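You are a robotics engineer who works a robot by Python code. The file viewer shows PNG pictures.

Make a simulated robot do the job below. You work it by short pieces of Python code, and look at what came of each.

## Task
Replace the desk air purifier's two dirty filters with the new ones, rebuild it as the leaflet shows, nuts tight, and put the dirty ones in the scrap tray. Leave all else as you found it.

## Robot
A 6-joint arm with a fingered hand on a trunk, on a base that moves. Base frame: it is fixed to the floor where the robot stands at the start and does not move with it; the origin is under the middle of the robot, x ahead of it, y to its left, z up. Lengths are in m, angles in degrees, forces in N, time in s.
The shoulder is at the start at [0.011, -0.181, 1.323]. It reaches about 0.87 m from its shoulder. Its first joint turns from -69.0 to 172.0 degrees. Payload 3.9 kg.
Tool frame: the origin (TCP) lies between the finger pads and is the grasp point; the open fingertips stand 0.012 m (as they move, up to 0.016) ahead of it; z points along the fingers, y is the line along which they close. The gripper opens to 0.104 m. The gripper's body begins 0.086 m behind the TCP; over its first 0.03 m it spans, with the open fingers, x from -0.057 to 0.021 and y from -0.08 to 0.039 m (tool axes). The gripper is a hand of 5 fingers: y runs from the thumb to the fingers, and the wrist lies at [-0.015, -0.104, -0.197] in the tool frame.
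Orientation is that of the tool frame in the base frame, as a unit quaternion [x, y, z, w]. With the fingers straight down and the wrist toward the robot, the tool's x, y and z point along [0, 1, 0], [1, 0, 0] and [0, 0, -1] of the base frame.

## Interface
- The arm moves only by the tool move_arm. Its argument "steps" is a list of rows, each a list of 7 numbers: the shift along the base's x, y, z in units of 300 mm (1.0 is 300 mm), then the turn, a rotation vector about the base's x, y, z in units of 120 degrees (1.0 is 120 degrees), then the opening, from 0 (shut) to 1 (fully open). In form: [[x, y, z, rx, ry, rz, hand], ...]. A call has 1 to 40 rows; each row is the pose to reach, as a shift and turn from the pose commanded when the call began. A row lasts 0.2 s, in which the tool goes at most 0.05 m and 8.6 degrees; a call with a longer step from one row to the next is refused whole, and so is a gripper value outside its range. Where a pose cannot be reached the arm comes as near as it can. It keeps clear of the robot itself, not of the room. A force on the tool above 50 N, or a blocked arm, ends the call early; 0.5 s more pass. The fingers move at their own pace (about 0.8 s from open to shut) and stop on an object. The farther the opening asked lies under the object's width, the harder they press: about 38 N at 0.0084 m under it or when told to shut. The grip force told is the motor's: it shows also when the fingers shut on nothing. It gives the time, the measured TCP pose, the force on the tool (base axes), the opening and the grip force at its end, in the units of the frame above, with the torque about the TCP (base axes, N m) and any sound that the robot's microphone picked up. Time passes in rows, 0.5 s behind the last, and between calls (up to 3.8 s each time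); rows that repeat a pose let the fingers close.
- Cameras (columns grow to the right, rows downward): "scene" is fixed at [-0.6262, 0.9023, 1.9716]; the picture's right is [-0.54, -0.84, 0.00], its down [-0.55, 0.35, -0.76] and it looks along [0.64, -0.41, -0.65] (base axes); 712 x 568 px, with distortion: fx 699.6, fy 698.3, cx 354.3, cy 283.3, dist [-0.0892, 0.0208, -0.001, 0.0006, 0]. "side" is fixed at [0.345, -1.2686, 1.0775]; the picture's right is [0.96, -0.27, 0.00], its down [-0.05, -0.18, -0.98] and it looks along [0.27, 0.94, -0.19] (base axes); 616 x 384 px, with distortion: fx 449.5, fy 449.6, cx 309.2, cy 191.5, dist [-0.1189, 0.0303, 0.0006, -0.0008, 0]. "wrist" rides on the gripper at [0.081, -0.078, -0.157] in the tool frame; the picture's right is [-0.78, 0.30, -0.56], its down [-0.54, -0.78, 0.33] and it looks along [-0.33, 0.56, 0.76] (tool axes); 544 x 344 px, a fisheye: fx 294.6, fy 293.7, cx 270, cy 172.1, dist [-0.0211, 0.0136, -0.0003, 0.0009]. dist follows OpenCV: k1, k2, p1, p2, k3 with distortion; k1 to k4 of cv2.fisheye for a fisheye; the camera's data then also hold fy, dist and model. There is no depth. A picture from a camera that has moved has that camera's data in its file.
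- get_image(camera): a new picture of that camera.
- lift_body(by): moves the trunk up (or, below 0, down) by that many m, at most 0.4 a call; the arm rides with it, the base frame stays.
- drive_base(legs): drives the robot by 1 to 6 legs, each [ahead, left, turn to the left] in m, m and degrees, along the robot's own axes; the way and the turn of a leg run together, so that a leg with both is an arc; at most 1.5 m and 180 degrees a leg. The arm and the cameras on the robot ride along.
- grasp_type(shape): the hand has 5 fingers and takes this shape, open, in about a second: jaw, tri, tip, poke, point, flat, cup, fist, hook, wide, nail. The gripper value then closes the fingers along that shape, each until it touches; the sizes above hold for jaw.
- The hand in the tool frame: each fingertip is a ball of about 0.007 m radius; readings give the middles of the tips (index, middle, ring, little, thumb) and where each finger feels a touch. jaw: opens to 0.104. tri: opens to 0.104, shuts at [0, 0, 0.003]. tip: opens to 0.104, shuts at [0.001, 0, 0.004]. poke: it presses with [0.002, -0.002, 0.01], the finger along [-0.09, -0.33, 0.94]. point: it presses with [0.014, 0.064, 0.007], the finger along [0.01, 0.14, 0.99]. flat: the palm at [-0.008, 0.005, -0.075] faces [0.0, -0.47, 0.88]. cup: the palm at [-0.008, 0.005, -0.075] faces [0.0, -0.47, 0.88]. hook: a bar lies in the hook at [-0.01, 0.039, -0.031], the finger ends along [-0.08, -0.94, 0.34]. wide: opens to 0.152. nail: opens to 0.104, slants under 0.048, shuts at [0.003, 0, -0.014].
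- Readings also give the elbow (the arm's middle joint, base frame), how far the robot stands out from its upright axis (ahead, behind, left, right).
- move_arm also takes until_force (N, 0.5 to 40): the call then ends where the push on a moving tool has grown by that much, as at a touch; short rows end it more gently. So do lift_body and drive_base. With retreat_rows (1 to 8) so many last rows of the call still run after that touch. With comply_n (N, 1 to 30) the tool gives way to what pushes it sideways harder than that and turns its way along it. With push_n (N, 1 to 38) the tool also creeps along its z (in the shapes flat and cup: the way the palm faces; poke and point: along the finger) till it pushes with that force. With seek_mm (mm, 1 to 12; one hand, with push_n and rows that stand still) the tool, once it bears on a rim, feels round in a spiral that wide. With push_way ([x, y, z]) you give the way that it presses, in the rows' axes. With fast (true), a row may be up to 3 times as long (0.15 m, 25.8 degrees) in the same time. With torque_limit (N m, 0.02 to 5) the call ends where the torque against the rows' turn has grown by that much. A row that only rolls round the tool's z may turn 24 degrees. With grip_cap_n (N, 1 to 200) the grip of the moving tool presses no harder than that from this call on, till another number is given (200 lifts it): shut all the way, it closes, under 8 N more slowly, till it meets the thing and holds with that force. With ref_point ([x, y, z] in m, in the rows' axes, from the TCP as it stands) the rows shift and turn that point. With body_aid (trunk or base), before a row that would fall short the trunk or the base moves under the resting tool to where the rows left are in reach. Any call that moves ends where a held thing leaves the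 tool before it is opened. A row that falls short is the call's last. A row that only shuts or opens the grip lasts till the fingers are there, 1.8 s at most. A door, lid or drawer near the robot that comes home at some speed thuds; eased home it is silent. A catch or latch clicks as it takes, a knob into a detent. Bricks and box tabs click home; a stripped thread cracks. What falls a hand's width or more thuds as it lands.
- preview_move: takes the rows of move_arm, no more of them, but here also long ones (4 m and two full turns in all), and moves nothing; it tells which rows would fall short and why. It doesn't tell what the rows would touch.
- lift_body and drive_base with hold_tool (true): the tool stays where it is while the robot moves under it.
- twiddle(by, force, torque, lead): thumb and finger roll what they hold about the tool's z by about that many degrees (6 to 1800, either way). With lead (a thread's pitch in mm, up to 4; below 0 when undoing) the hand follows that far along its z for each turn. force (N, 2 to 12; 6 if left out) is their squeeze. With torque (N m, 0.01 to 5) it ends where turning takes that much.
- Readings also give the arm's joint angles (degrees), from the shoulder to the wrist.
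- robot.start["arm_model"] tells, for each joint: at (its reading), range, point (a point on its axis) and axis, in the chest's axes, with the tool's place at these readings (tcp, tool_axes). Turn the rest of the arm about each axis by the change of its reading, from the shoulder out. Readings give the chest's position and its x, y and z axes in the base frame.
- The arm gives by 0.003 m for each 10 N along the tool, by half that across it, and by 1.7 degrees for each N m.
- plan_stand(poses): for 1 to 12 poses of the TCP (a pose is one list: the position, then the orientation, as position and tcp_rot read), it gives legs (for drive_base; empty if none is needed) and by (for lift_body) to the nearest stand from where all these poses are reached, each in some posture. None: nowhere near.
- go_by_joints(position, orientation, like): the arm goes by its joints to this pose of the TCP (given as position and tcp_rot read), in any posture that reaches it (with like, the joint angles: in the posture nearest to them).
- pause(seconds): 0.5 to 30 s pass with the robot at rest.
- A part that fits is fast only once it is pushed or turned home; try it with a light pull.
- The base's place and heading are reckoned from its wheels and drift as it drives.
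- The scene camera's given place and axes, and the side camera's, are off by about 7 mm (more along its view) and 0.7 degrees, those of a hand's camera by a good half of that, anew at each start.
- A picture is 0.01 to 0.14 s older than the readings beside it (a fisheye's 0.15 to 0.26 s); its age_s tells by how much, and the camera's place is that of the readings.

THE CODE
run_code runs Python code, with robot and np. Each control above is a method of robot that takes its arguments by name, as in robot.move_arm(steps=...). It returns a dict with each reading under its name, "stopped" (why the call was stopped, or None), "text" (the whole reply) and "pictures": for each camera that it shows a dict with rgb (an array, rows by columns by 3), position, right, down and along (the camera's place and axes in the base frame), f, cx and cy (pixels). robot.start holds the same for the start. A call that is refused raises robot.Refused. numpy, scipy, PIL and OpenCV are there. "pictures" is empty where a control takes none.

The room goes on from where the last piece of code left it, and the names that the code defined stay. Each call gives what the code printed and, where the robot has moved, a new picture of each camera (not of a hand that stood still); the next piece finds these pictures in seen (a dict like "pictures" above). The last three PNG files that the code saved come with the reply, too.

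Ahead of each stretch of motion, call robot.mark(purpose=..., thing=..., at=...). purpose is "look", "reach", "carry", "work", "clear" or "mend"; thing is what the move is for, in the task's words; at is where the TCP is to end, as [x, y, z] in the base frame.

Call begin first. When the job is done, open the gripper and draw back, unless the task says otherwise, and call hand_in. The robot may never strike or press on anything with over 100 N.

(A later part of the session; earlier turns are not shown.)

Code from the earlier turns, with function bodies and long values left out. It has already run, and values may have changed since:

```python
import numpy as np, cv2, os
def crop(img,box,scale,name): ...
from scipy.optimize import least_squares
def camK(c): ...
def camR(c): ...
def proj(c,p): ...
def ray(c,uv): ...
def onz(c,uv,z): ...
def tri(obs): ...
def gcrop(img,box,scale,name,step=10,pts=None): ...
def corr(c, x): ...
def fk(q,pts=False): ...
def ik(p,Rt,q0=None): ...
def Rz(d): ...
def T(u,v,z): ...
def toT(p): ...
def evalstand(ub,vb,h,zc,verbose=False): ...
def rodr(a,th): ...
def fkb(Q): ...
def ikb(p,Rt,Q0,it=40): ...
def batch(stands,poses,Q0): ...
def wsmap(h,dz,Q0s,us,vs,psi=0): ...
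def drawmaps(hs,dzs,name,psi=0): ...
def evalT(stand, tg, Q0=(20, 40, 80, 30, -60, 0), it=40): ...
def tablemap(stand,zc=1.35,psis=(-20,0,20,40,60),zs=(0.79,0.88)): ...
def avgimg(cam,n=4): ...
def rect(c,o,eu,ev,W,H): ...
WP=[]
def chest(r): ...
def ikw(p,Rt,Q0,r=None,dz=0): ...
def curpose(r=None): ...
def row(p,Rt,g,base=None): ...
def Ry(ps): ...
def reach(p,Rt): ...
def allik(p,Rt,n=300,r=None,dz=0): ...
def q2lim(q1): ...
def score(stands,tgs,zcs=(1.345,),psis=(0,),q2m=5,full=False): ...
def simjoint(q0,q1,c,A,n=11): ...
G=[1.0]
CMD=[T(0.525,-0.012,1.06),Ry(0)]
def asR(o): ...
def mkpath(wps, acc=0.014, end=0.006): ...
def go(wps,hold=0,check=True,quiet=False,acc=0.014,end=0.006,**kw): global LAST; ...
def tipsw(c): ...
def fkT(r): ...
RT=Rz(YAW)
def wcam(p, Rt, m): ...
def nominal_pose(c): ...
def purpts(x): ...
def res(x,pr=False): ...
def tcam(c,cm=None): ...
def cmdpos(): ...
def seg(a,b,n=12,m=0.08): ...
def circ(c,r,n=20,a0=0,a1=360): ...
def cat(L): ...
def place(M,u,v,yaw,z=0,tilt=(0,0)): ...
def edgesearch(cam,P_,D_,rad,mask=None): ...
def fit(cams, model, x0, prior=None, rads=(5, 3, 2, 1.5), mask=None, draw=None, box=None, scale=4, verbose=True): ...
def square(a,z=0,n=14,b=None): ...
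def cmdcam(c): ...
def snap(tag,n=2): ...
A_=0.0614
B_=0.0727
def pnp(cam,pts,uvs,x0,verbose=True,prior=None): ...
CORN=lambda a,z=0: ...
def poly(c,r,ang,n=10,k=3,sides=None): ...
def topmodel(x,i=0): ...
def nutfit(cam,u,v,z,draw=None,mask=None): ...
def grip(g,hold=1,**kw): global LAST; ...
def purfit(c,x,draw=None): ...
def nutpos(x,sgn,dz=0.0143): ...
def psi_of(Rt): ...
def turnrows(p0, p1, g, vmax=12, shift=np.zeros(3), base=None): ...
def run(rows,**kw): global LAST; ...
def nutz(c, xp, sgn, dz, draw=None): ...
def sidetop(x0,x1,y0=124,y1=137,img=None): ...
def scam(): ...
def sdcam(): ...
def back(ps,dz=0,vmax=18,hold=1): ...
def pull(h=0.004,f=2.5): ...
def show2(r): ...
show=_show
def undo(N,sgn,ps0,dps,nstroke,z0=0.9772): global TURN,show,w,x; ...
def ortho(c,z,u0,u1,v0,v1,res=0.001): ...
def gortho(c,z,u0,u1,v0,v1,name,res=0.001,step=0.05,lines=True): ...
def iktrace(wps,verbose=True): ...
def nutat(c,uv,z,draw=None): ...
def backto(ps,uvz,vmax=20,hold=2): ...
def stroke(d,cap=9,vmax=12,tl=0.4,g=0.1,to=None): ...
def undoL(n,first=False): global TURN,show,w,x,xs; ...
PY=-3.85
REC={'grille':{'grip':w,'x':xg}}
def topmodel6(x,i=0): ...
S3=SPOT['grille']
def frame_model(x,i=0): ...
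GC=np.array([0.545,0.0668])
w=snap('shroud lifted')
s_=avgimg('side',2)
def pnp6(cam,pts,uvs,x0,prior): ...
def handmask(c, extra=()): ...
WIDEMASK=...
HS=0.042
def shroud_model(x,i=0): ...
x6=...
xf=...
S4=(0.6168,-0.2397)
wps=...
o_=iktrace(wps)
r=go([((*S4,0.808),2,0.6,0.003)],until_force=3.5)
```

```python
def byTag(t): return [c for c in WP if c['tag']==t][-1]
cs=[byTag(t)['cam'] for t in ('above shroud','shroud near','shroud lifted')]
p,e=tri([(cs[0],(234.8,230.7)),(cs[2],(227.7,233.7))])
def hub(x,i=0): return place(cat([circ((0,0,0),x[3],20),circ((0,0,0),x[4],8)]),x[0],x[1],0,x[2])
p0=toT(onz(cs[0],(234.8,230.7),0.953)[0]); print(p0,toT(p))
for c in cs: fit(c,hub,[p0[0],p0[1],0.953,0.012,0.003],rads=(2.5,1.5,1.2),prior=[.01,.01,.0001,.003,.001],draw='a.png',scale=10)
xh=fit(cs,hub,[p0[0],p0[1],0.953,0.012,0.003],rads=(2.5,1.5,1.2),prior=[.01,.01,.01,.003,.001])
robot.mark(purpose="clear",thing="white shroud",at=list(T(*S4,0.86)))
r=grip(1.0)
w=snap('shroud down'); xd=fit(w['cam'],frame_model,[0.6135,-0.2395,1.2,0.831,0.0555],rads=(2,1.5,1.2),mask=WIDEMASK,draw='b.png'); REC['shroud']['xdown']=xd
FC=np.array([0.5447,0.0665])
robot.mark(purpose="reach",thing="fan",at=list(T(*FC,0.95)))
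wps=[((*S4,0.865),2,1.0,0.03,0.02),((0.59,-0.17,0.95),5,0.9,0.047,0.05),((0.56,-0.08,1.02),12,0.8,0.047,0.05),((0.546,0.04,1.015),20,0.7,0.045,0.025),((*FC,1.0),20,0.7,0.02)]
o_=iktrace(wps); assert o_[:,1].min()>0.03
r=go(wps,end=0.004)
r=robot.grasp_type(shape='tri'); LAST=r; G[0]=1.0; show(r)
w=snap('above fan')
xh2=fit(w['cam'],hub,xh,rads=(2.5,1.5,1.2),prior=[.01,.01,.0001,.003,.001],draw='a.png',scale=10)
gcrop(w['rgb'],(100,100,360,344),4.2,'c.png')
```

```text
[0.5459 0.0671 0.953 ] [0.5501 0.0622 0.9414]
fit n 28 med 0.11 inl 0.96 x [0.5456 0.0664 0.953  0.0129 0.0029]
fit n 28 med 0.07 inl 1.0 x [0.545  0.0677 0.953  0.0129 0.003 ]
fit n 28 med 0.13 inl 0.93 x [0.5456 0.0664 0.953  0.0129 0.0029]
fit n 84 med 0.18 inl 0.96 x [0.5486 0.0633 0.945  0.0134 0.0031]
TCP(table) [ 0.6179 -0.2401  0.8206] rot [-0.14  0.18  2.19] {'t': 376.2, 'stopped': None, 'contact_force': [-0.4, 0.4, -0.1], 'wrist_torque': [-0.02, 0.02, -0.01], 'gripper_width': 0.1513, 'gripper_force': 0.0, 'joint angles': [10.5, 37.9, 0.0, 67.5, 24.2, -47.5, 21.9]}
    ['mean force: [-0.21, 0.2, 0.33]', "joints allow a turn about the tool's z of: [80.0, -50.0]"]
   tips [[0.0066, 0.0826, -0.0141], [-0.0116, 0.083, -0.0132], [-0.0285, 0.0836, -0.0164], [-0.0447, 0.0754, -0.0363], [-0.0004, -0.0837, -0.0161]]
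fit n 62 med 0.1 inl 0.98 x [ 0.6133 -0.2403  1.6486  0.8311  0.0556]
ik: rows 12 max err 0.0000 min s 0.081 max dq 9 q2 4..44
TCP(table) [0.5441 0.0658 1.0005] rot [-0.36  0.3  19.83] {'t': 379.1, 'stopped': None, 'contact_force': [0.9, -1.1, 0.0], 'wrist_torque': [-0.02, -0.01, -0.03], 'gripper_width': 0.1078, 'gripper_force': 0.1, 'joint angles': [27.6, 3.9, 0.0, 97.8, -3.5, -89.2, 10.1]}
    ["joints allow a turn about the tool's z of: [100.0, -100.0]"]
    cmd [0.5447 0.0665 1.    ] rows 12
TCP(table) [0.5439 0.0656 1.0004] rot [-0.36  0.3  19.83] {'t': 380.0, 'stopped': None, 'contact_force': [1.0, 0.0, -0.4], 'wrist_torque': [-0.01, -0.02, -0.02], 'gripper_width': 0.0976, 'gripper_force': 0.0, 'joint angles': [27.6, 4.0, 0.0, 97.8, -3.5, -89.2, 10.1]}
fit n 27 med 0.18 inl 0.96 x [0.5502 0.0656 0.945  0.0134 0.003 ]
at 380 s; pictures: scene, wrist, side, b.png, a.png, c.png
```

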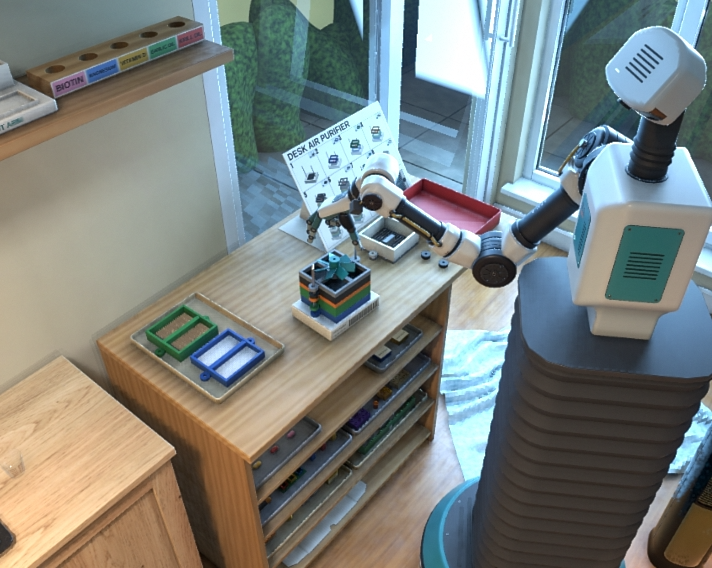

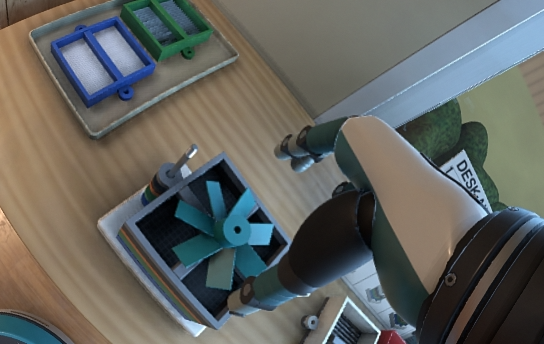

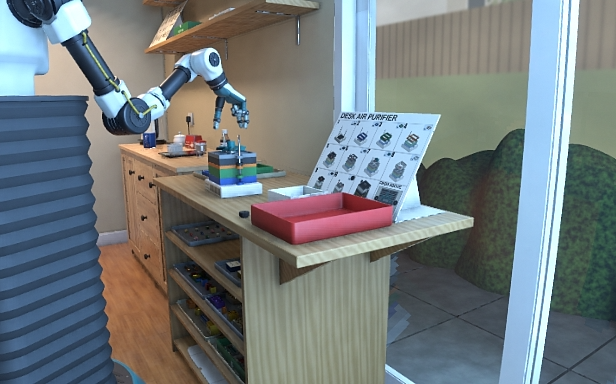

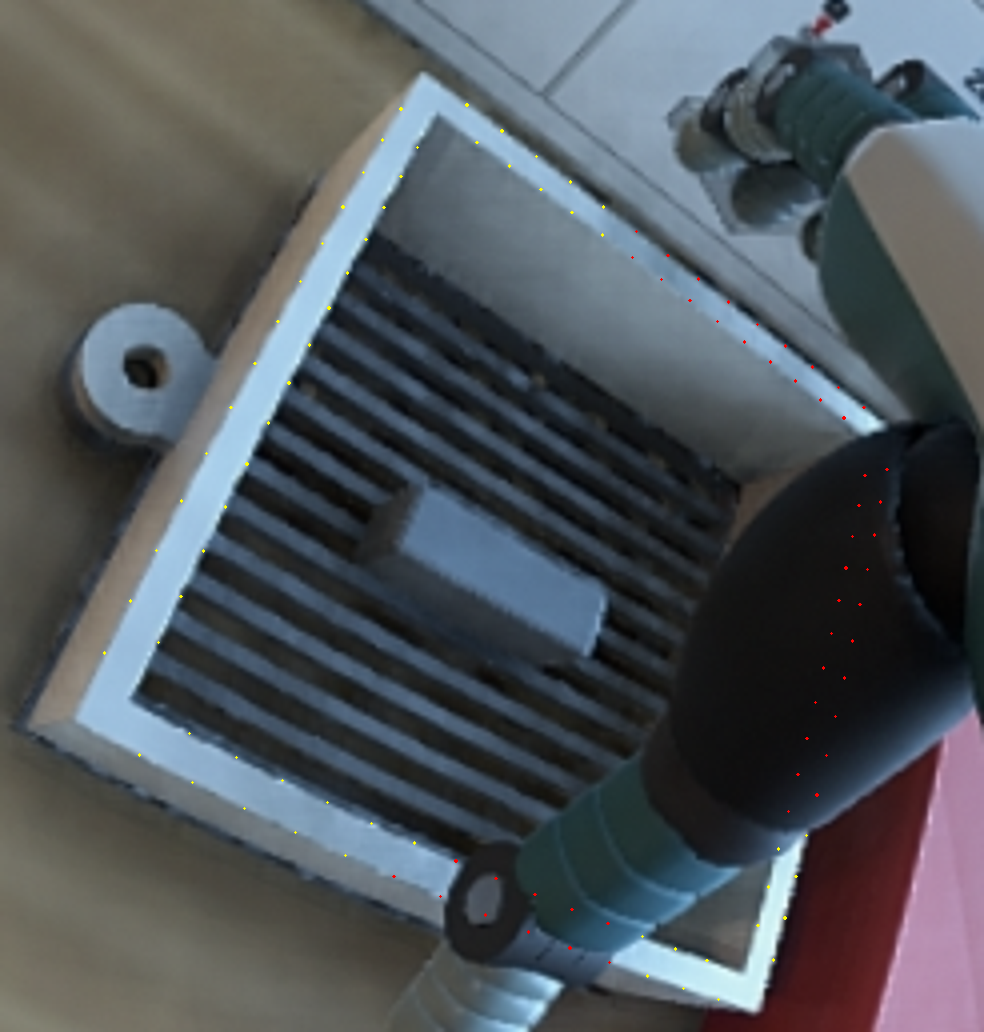

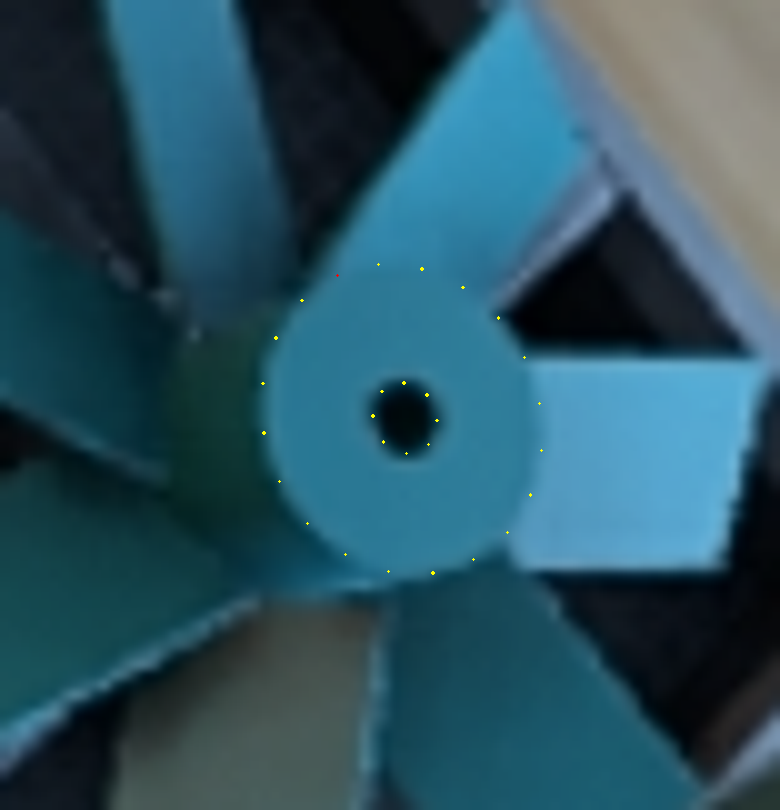

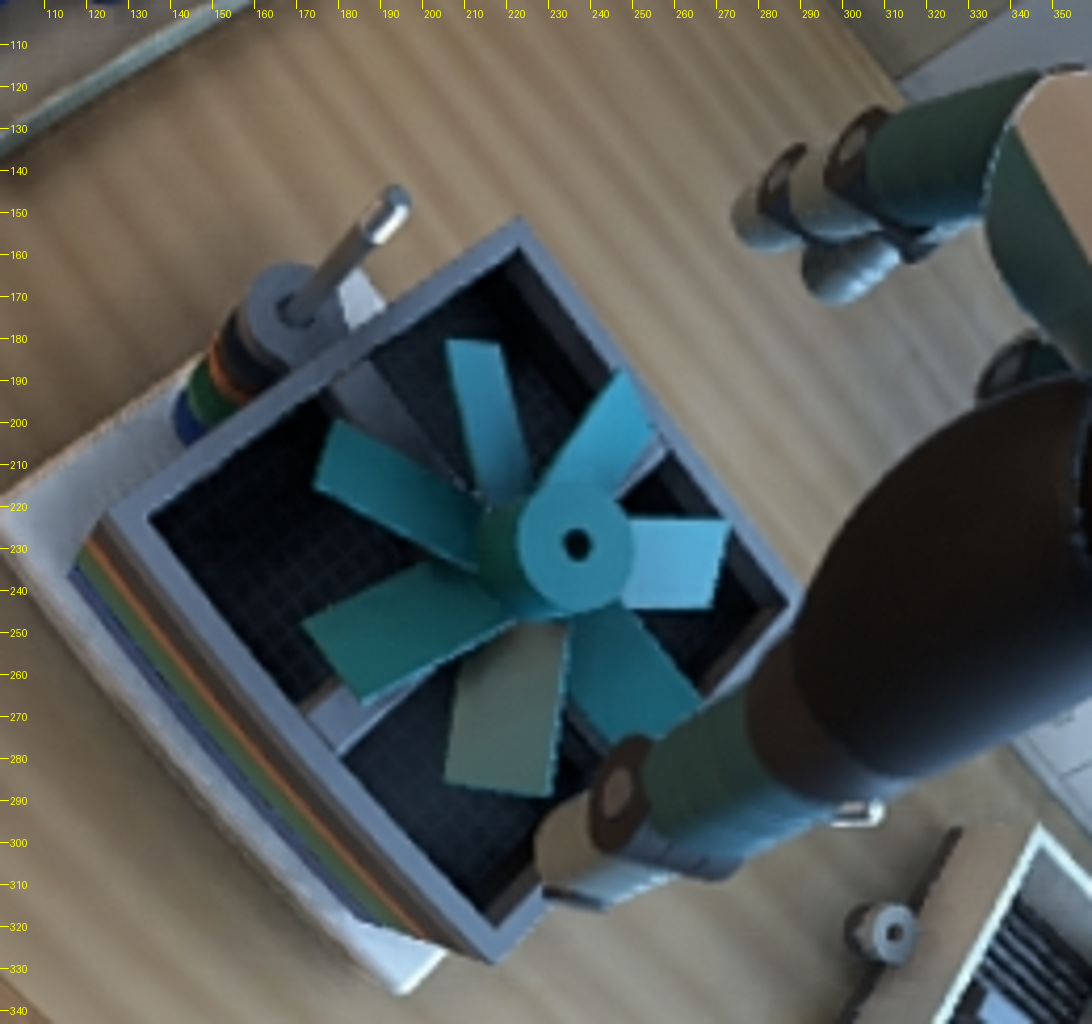

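```python
FC=np.array([0.5452,0.0677])
r=go([((*FC,0.985),20,0.5,0.008,0.004),((*FC,0.9535),20,0.42,0.012)],end=0.004)
r=grip(0.1,hold=3,grip_cap_n=11)
w=snap('fan gripped'); REC['fan']={'grip':w}
xh2=fit(w['cam'],hub,[0.5447,0.0675,0.9555,0.0128,0.003],rads=(2.5,1.5,1.2),prior=[.01,.01,.0001,.001,.001],draw='a.png',scale=10)
robot.mark(purpose="carry",thing="fan",at=list(T(0.64,-0.09,0.82)))
r=go([((*FC,0.968),20,0.1,0.003)],until_force=5,hold=1)
w=snap('fan lifting')
gcrop(w['rgb'],(100,100,360,344),4.2,'b.png')
s_=avgimg('side',2); gcrop(s_['rgb'],(195,100,275,180),11,'c.png',step=5)
```

```text
TCP(table) [0.545  0.0678 0.9547] rot [-0.36  0.3  19.83] {'t': 383.9, 'stopped': None, 'contact_force': [0.5, 0.6, 0.2], 'wrist_torque': [-0.04, 0.01, -0.02], 'gripper_width': 0.0442, 'gripper_force': 0.1, 'joint angles': [24.4, 3.6, 0.0, 93.2, -3.9, -81.5, 10.8]}
    ["joints allow a turn about the tool's z of: [120.0, -110.0]"]
    cmd [0.5452 0.0677 0.9535] rows 5
TCP(table) [0.5452 0.0675 0.955 ] rot [-0.36  0.3  19.83] {'t': 385.7, 'stopped': None, 'contact_force': [0.0, 0.6, -0.8], 'wrist_torque': [-0.01, 0.01, 0.03], 'gripper_width': 0.0201, 'gripper_force': 7.4, 'joint angles': [24.4, 3.6, 0.0, 93.2, -3.9, -81.5, 10.8]}
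    ['mean force: [-0.19, -0.44, 0.01]', 'touch: [[0.0053, 0.0109, 0.0037], [-0.0051, 0.0124, 0.0041], -, -, [0.0002, -0.0118, 0.0039]]', "joints allow a turn about the tool's z of: [120.0, -110.0]"]
   tips [[0.0086, 0.015, 0.0028], [-0.0084, 0.0157, 0.0036], [-0.0244, -0.0068, -0.0628], [-0.0373, -0.0063, -0.0684], [0.0006, -0.0172, 0.002]]
fit n 24 med 0.1 inl 0.92 x [0.5426 0.068  0.9555 0.0126 0.0029]
TCP(table) [0.5452 0.0676 0.9684] rot [-0.2   0.28 19.78] {'t': 387.1, 'stopped': None, 'contact_force': [0.7, -1.5, 0.6], 'wrist_torque': [-0.03, 0.0, -0.01], 'gripper_width': 0.019, 'gripper_force': 8.2, 'joint angles': [25.3, 3.6, 0.0, 94.6, -3.8, -83.7, 10.6]}
    ['touch: [[0.0049, 0.0097, 0.0044], [-0.0063, 0.011, 0.0036], -, -, [0.0009, -0.0119, 0.0053]]', "joints allow a turn about the tool's z of: [130.0, -120.0]"]
    cmd [0.5452 0.0677 0.968 ] rows 6
at 387 s; pictures: scene, wrist, side, a.png, b.png, c.png
```

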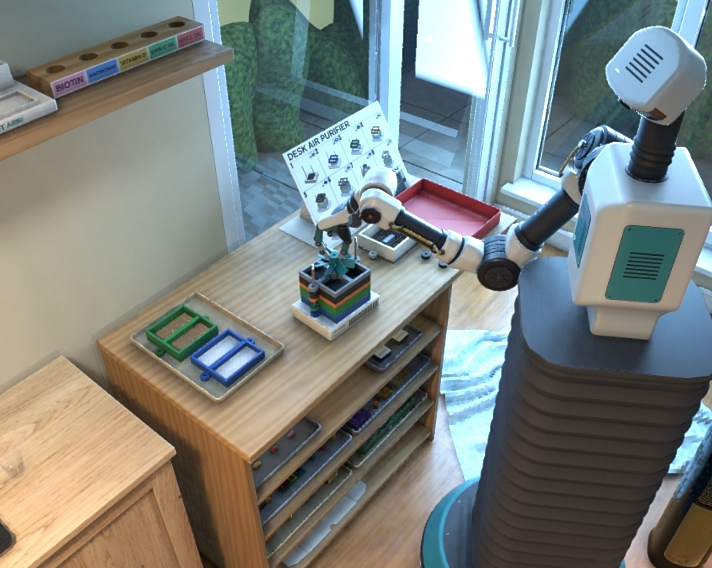

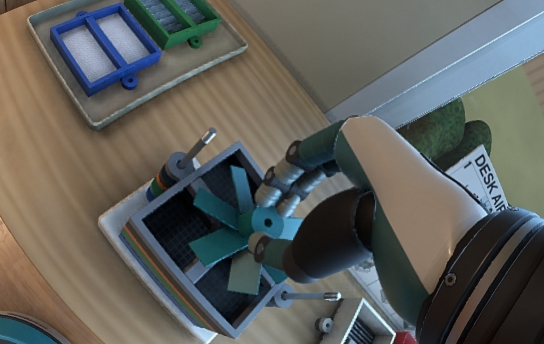

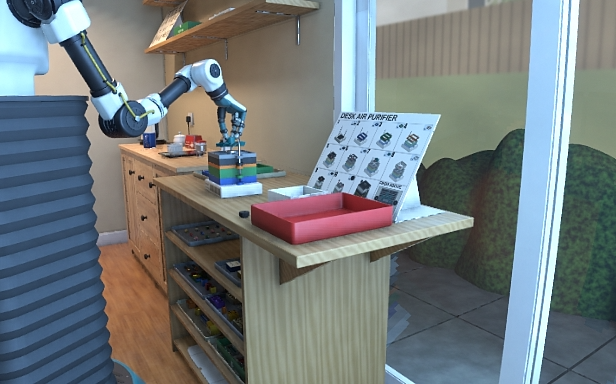

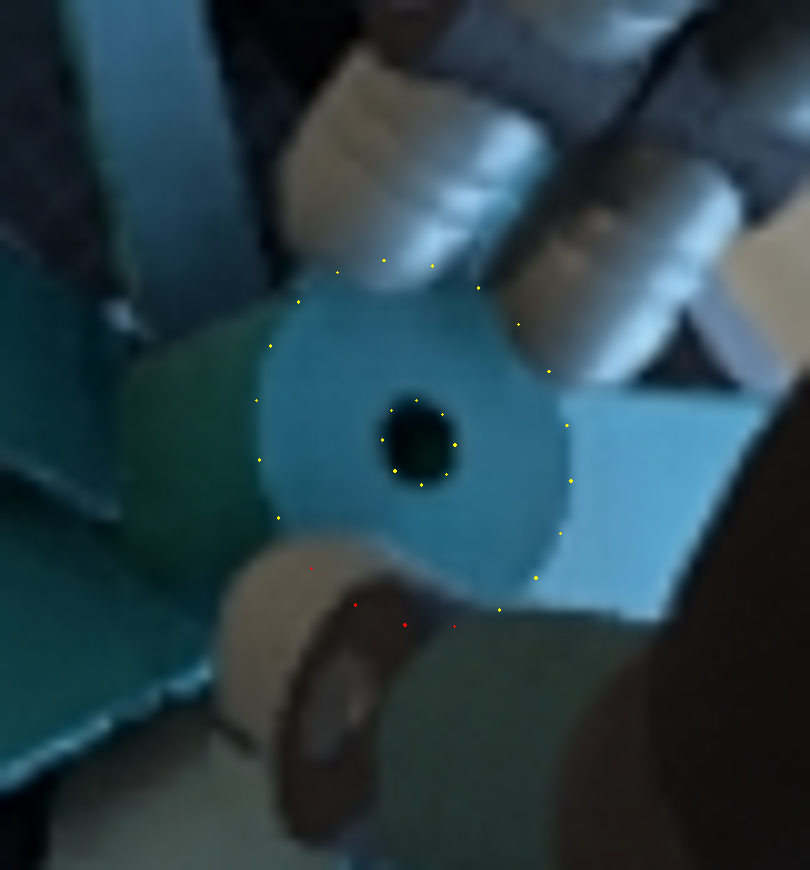

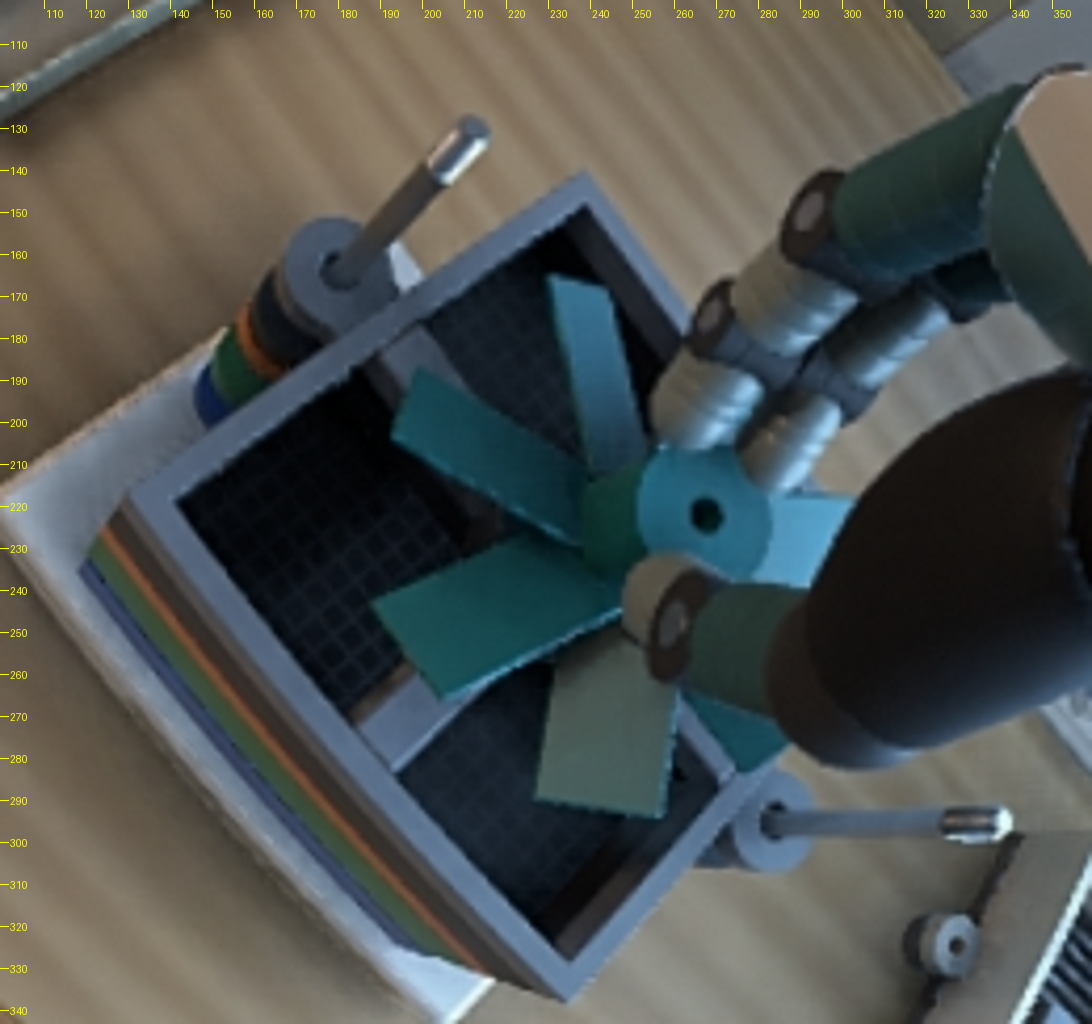

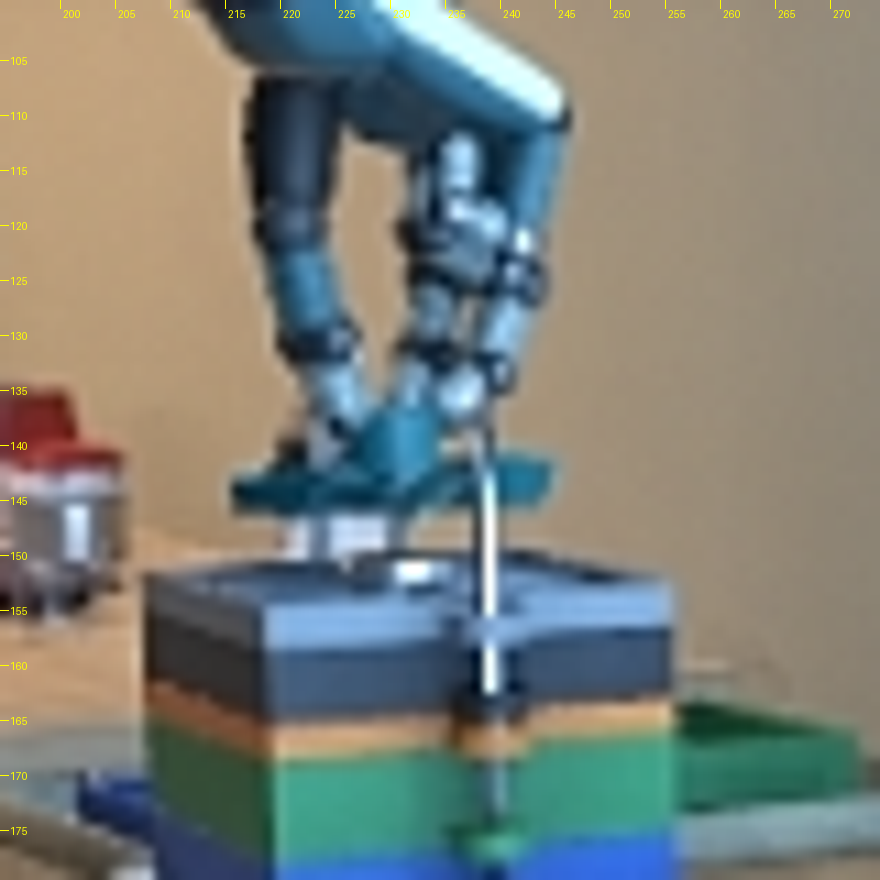

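```python
SF=(0.64,-0.088)
wps=[((*FC,1.02),20,0.1,0.012,0.015),((0.62,-0.07,1.018),38,0.1,0.045,0.04),((*SF,0.93),42,0.1,0.047,0.04),((*SF,0.824),42,0.1,0.035)]
o_=iktrace(wps); assert o_[:,1].min()>0.03
r=go(wps)
r=go([((*SF,0.802),42,0.1,0.003)],until_force=2.0)
REC['fan']['down']=(toT(CMD[0]),42)
w=snap('fan set'); gcrop(w['rgb'],(100,100,360,344),4.2,'b.png')
```

```text
ik: rows 14 max err 0.0000 min s 0.058 max dq 12 q2 4..35
TCP(table) [ 0.6143 -0.0558  1.0077] rot [-0.37  0.31 37.12] {'t': 389.4, 'stopped': 'stopped in row 10: the held thing left the tool; the commanded pose is now the measured one', 'contact_force': [-0.2, -0.3, 0.6], 'wrist_torque': [-0.03, 0.0, -0.01], 'gripper_width': 0.0098, 'gripper_force': 10.8, 'joint angles': [27.9, 32.6, 0.0, 90.5, 35.5, -81.6, -4.7]}
    ["joints allow a turn about the tool's z of: [140.0, -70.0]", 'heard: thud', 'stopped in row 10: the held thing left the tool; the commanded pose is now the measured one']
    cmd [ 0.6136 -0.0563  1.0078] rows 14
Traceback (most recent call last):
  File "code74", line 6, in <module>
    r=go([((*SF,0.802),42,0.1,0.003)],until_force=2.0)
  File "code26", line 41, in go
    assert len(rows)<=40,len(rows)
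           ^^^^^^^^^^^^^
AssertionError: 70
at 389 s; pictures: scene, wrist, side
```

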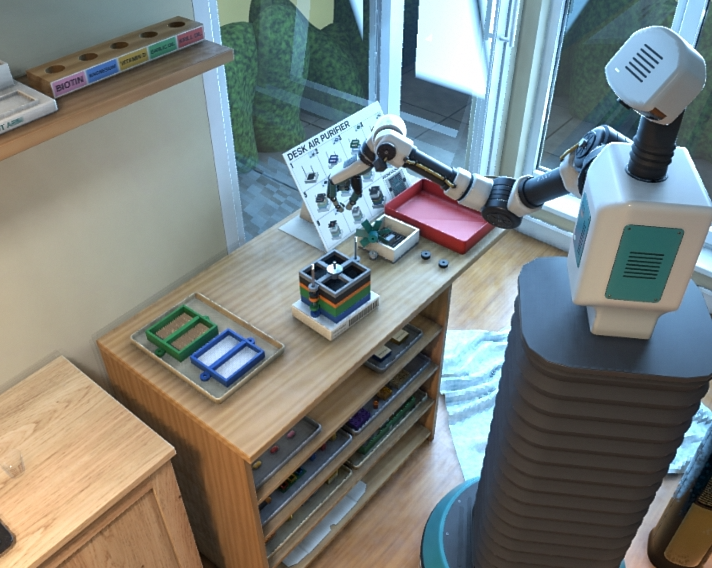

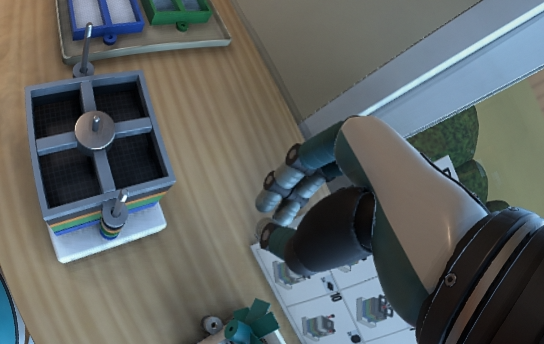

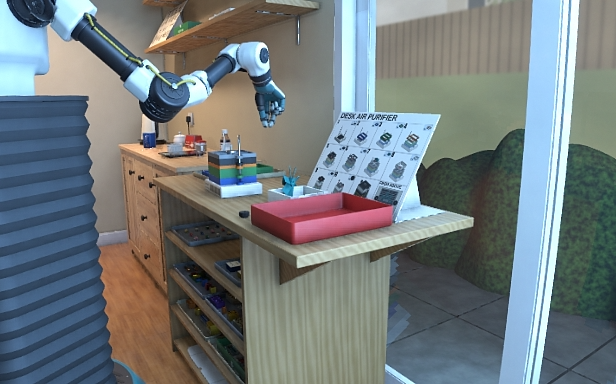

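```python
r=robot.pause(seconds=1.0); LAST=r; show(r)
w=snap('fan fell')
gcrop(w['rgb'],(170,250,320,344),7,'a.png')
s_=avgimg('scene',2); gcrop(s_['rgb'],(335,195,455,285),9,'b.png')
s_=avgimg('side',2); gcrop(s_['rgb'],(235,150,345,225),10,'c.png',step=5)
```

```text
TCP(table) [ 0.6146 -0.0564  1.0075] rot [-0.28  0.38 37.12] {'t': 390.4, 'stopped': None, 'contact_force': [0.5, -0.1, -0.9], 'wrist_torque': [-0.03, -0.01, 0.03], 'gripper_width': 0.011, 'gripper_force': 0.2, 'joint angles': [28.0, 32.6, 0.0, 90.5, 35.5, -81.6, -4.6]}
    ['mean force: [0.07, 0.21, 0.02]']
at 390 s; pictures: scene, wrist, side, a.png, b.png, c.png
```

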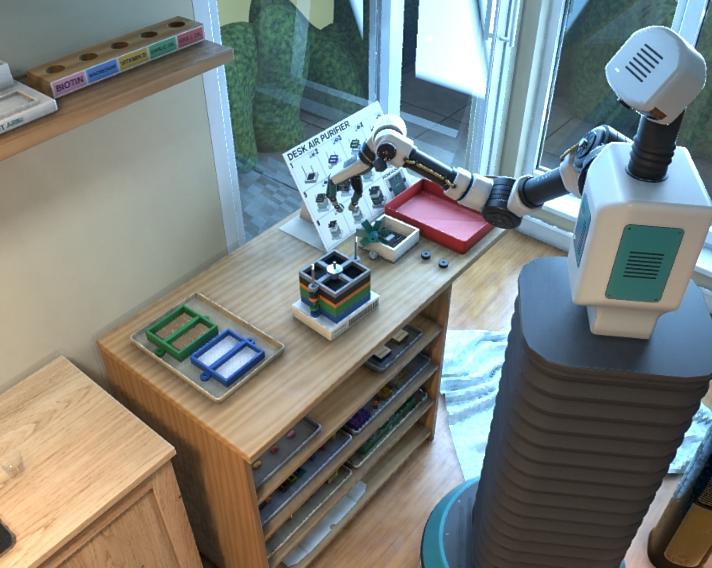

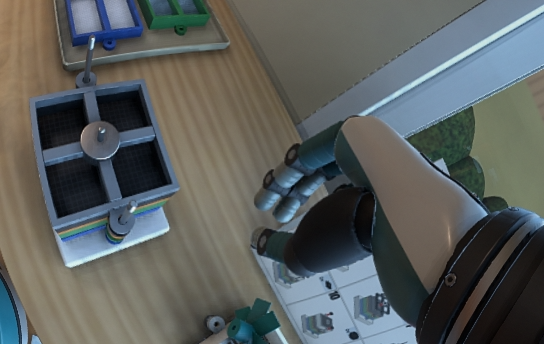

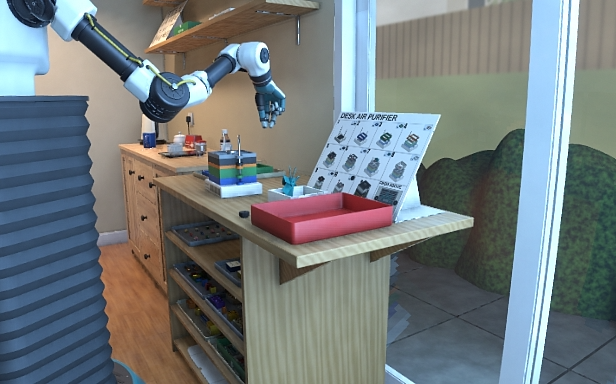

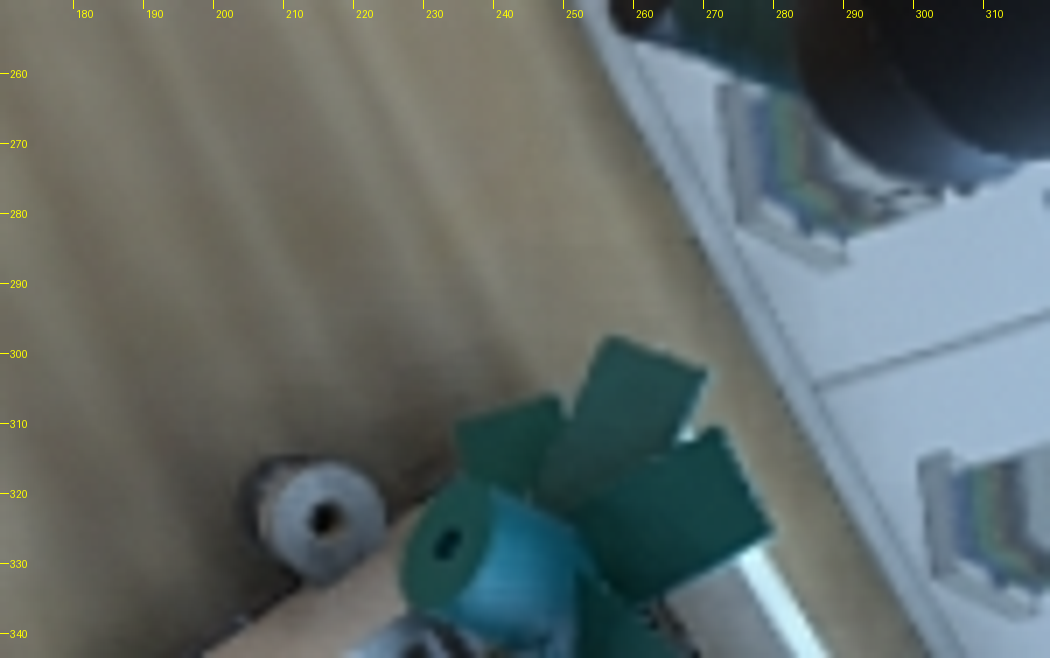

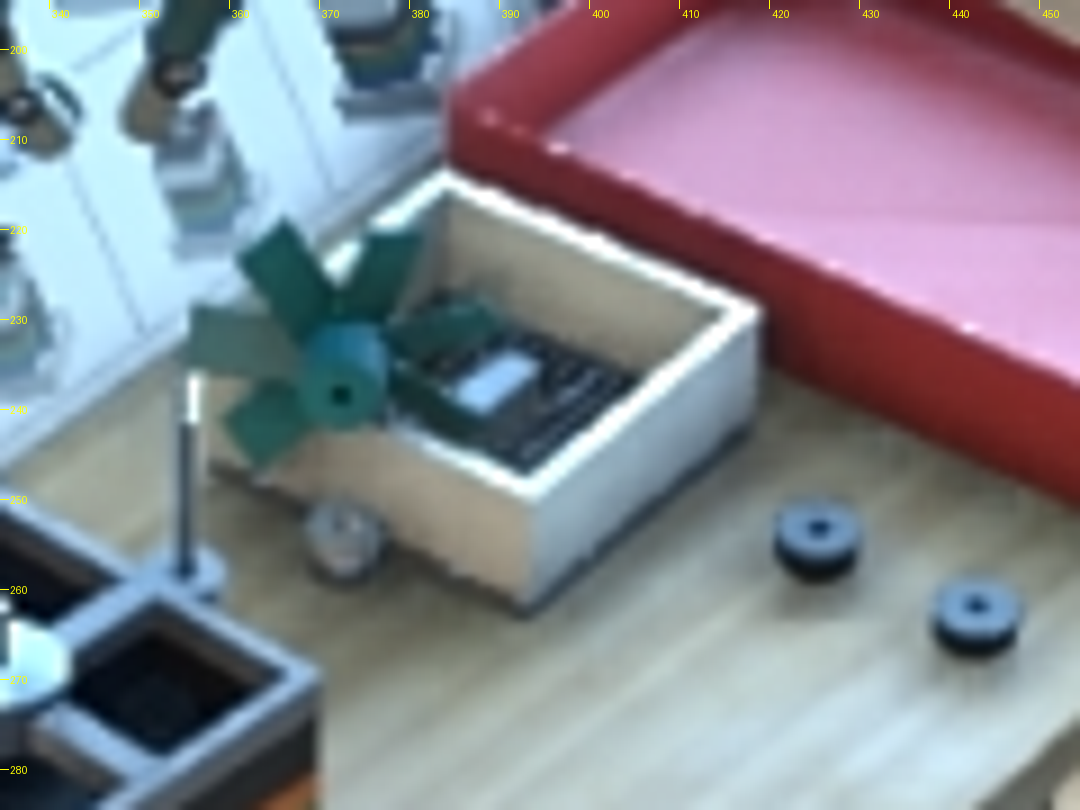

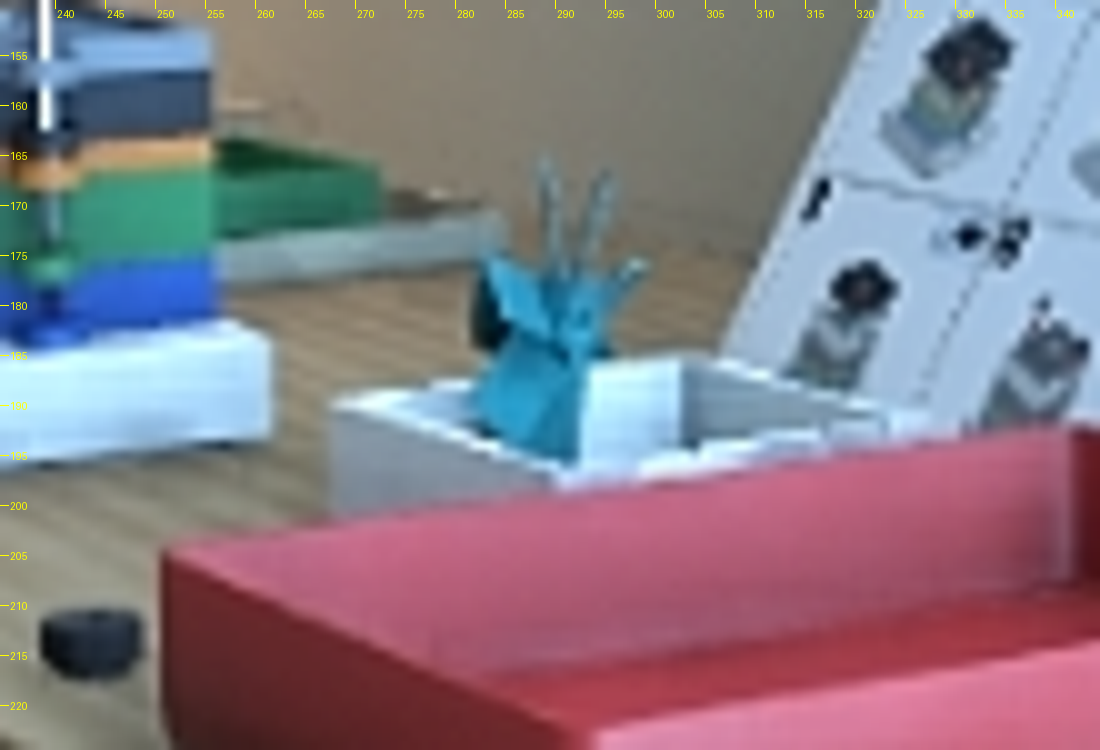

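```python
sC=scam(); sD=sdcam(); wC=w['cam']
pt,e=tri([(wC,(233.3,327.3)),(sC,(372.3,238.3))]); print('top',toT(pt),e,proj(sD,pt))
# check the cameras on the shroud's ear and nuts
print(tri([(wC,(215.7,323.5)),(sC,(373.0,253.7))]),toT(tri([(wC,(215.7,323.5)),(sC,(373.0,253.7))])[0]))
xs_=fit(sC,frame_model,[0.6133,-0.2403,1.6,0.831,0.0556],rads=(1.5,1.2),prior=[.01,.01,5,.0003,.0001]); 
def axisR(az,el): 
    a=np.array([np.cos(np.radians(el))*np.cos(np.radians(az)),np.cos(np.radians(el))*np.sin(np.radians(az)),np.sin(np.radians(el))])
    e1=np.cross([0,0,1],a); e1/=np.linalg.norm(e1); return np.c_[e1,np.cross(a,e1),a]
def hubpts(x,L=0.031):
    Rm=axisR(x[3],x[4]); P1,D1=circ((0,0,0),0.0128,24); P2,_=circ((0,0,-L),0.0128,24); P3,_=circ((0,0,-0.024),0.048,40)
    return (np.r_[P1,P2,P3]@Rm.T+x[:3])@RT.T
t=toT(pt)
for az,el in [(150,0),(150,15),(165,10),(140,10)]:
    pb=T(*(t-0.031*axisR(az,el)[:,2])); print(az,el,proj(wC,pb),proj(sC,pb),proj(sD,pb))
xF=np.r_[t,150,10]
gcrop(wC['rgb'],(200,285,300,344),10,'a.png',pts=proj(wC,hubpts(xF)))
gcrop(sC['rgb'],(345,210,400,260),16,'b.png',pts=proj(sC,hubpts(xF)),step=5)
gcrop(sD['rgb'],(270,158,315,203),18,'c.png',pts=proj(sD,hubpts(xF)),step=5)
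```

```text
top [ 0.6095 -0.1649  0.8524] [array([ 0. , -0.1]), array([0., 0.])] [[283.0852 178.1398]]
(array([0.6311, 0.0242, 0.7985]), [array([-0.2,  0.4]), array([-0.2, -0. ])]) [ 0.6089 -0.1677  0.7985]
fit n 100 med 0.3 inl 0.88 x [ 0.6134 -0.2445  1.8261  0.8311  0.0545]
150 0 [[255.9981 325.373 ]] [[368.1702 232.0652]] [[293.4892 177.9995]]
150 15 [[251.9114 324.7409]] [[368.2651 234.643 ]] [[293.1619 180.6555]]
165 10 [[252.5286 318.9754]] [[365.6639 234.5395]] [[292.9348 179.343 ]]
140 10 [[253.1887 328.98  ]] [[370.056  233.4504]] [[293.2391 180.0831]]
at 390 s; pictures: a.png, b.png, c.png
```

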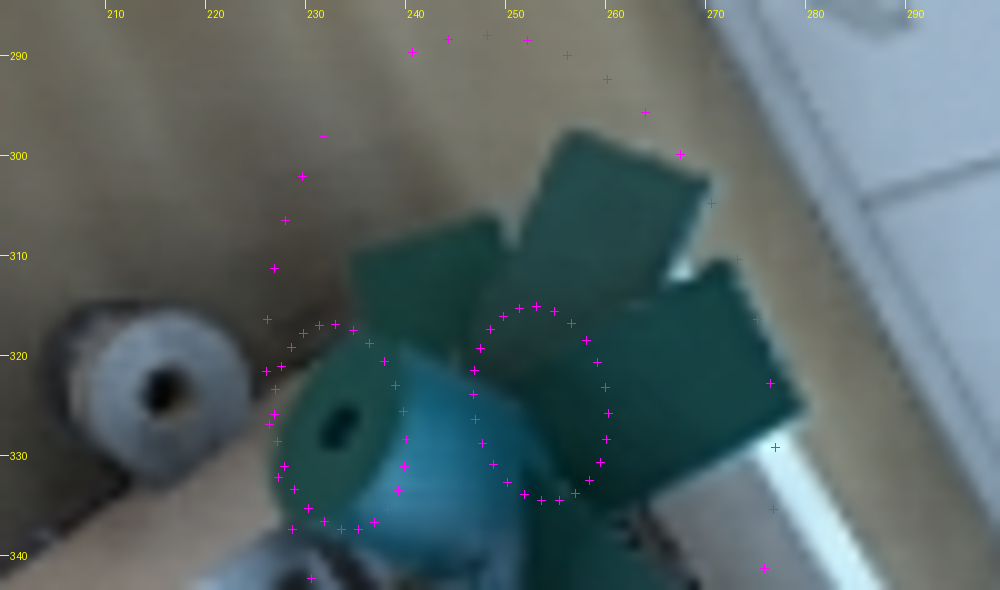

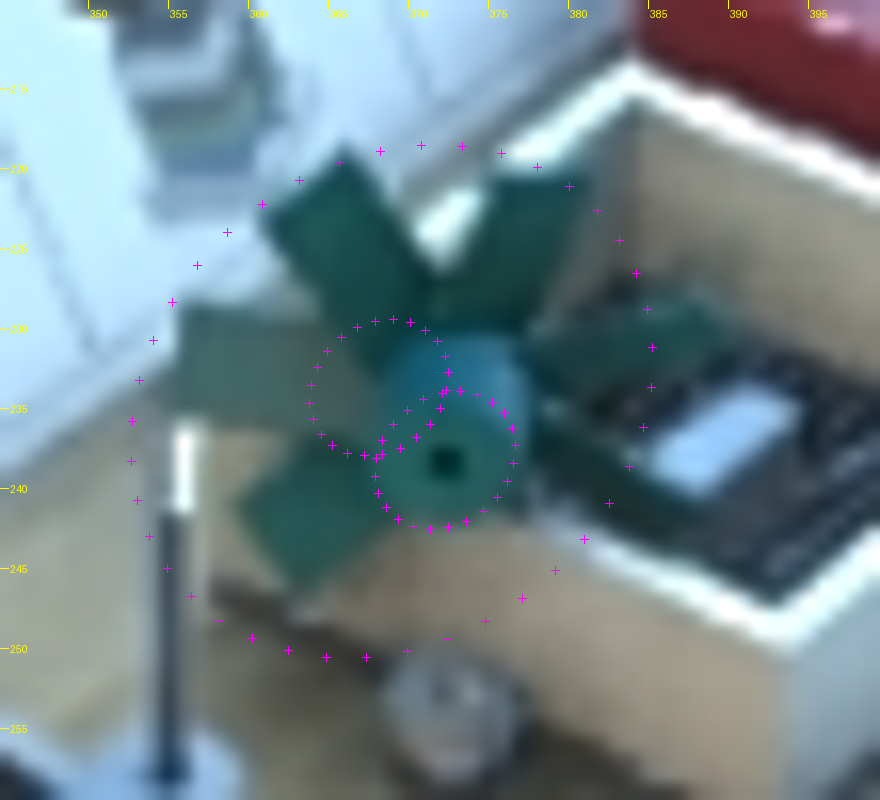

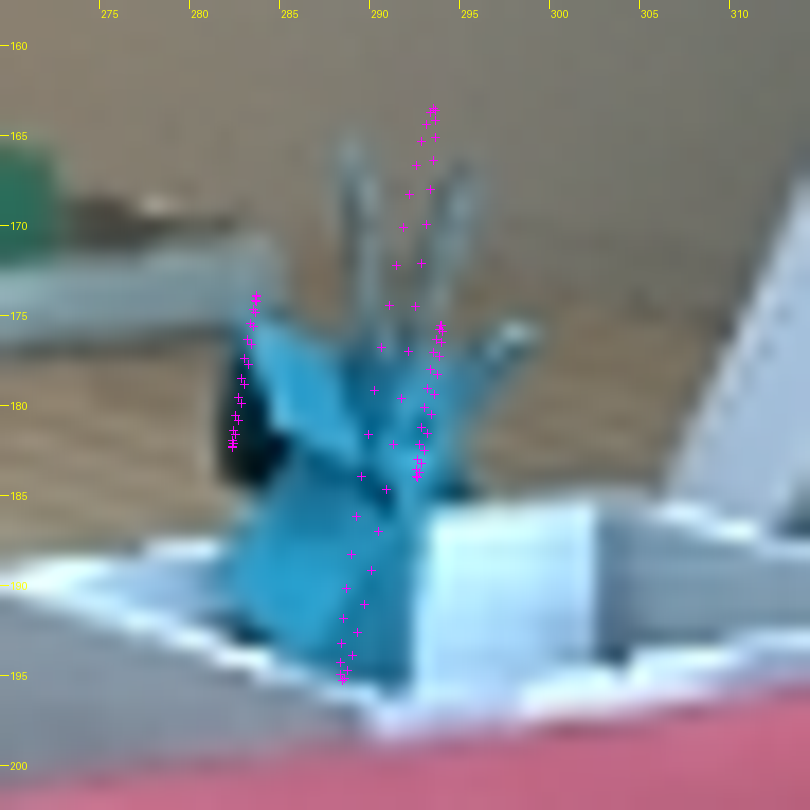

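```python
cA=byTag('above fan')['cam']
def blade(k,ph,Rt,c,beta,h,r=None):
    a=np.radians(ph-k*360/7); er=np.array([np.cos(a),np.sin(a),0]); et=np.array([-np.sin(a),np.cos(a),0])
    d=c*(np.cos(np.radians(beta))*et+np.sin(np.radians(beta))*np.array([0,0,1.]))
    m=er*(Rt if r is None else r)+[0,0,-h]; return np.array([m+d,m-d])
ob={0:[(205.5,180),(218.5,181.2)],1:[(247.1,187.1),(255.5,202.4)],2:[(272.8,223.3),(269,244)],4:[(230.9,289.3),(205.5,285.7)],5:[(185.2,266.9),(171.6,247.6)],6:[(174,215),(179.3,199.5)]}
def rs(x):
    r=[]
    for k,uv in ob.items(): r+=list((proj(cA,(blade(k,*x[:5])+[x[5],x[6],x[7]])@RT.T)-uv).ravel())
    r+=list(proj(cA,T(x[5],x[6],x[7]))[0]-(236.9,229.2))
    r+=[(x[5]-0.5447)/0.0005,(x[6]-0.067)/0.0005]
    return np.array(r)
o=least_squares(rs,[50,0.048,0.011,30,0.024,0.5447,0.067,0.953],x_scale='jac'); print(o.x,np.abs(o.fun).max()); FANP=o.x[1:5]
obw={0:[(234.5,309.7),(249.3,305.8)],1:[(256.3,297.2),(270.5,302.5)],2:[(272.3,310.5),(280,325.3)]}
obs_={0:[(363,246.7),(358.5,240.8)],1:[(354.5,235),(355.7,228.5)],2:[(361,223),(366,218.3)],3:[(375,220.5),(381.3,220)],4:[(387.5,227.8),(390.3,230.8)]}
def fanw(x,P_): return (P_@axisR(x[3],x[4]).T+x[:3])@RT.T
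def rs(x):
    r=[]
    for k,uv in obw.items(): r+=list((proj(wC,fanw(x,blade(k,x[5],*FANP)))-uv).ravel())
    for k,uv in obs_.items(): r+=list((proj(sC,fanw(x,blade(k,x[5],*FANP)))+x[6:8]-uv).ravel())
    r+=list(2*(proj(wC,fanw(x,np.zeros((1,3))))[0]-(233.3,327.3)))+list(2*(proj(sC,fanw(x,np.zeros((1,3))))[0]+x[6:8]-(372.3,238.3)))+list(x[6:8]/0.7)
    return np.array(r)
best=min((least_squares(rs,np.r_[t,125,10,ph,0,0],x_scale='jac') for ph in range(0,360,45)),key=lambda o:o.cost)
xF=best.x; print(xF,best.cost,np.abs(best.fun).max())
allp=fanw(xF,np.concatenate([blade(k,xF[5],*FANP) for k in range(7)]+[circ((0,0,0),0.0128,16)[0],circ((0,0,-0.031),0.0128,16)[0]]))
print(toT(allp[:14]))
gcrop(wC['rgb'],(200,285,300,344),10,'a.png',pts=proj(wC,allp))
gcrop(sC['rgb'],(345,210,400,260),16,'b.png',pts=proj(sC,allp)+xF[6:8],step=5)
gcrop(sD['rgb'],(270,158,315,203),18,'c.png',pts=proj(sD,allp),step=5)
```

```text
[60.1108  0.0481  0.0105 29.6977  0.0217  0.5451  0.0678  0.9547] 1.5783499985955185
[  0.6095  -0.165    0.8527 122.9322   4.1467 227.2785  -0.3079  -0.0692] 2.430222111223282 0.7649228495528178
[[ 0.6386 -0.1622  0.8101]
 [ 0.6559 -0.1644  0.8217]
 [ 0.659  -0.1521  0.8459]
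 [ 0.6642 -0.1626  0.8632]
 [ 0.6489 -0.1621  0.8859]
 [ 0.6423 -0.1795  0.8954]
 [ 0.6158 -0.1847  0.9   ]
 [ 0.6067 -0.2025  0.8939]
 [ 0.5847 -0.2029  0.8775]
 [ 0.5841 -0.2142  0.8599]
 [ 0.579  -0.203   0.8355]
 [ 0.5916 -0.2058  0.819 ]
 [ 0.603  -0.1849  0.8055]
 [ 0.6235 -0.1836  0.802 ]]
at 390 s; pictures: a.png, b.png, c.png
```

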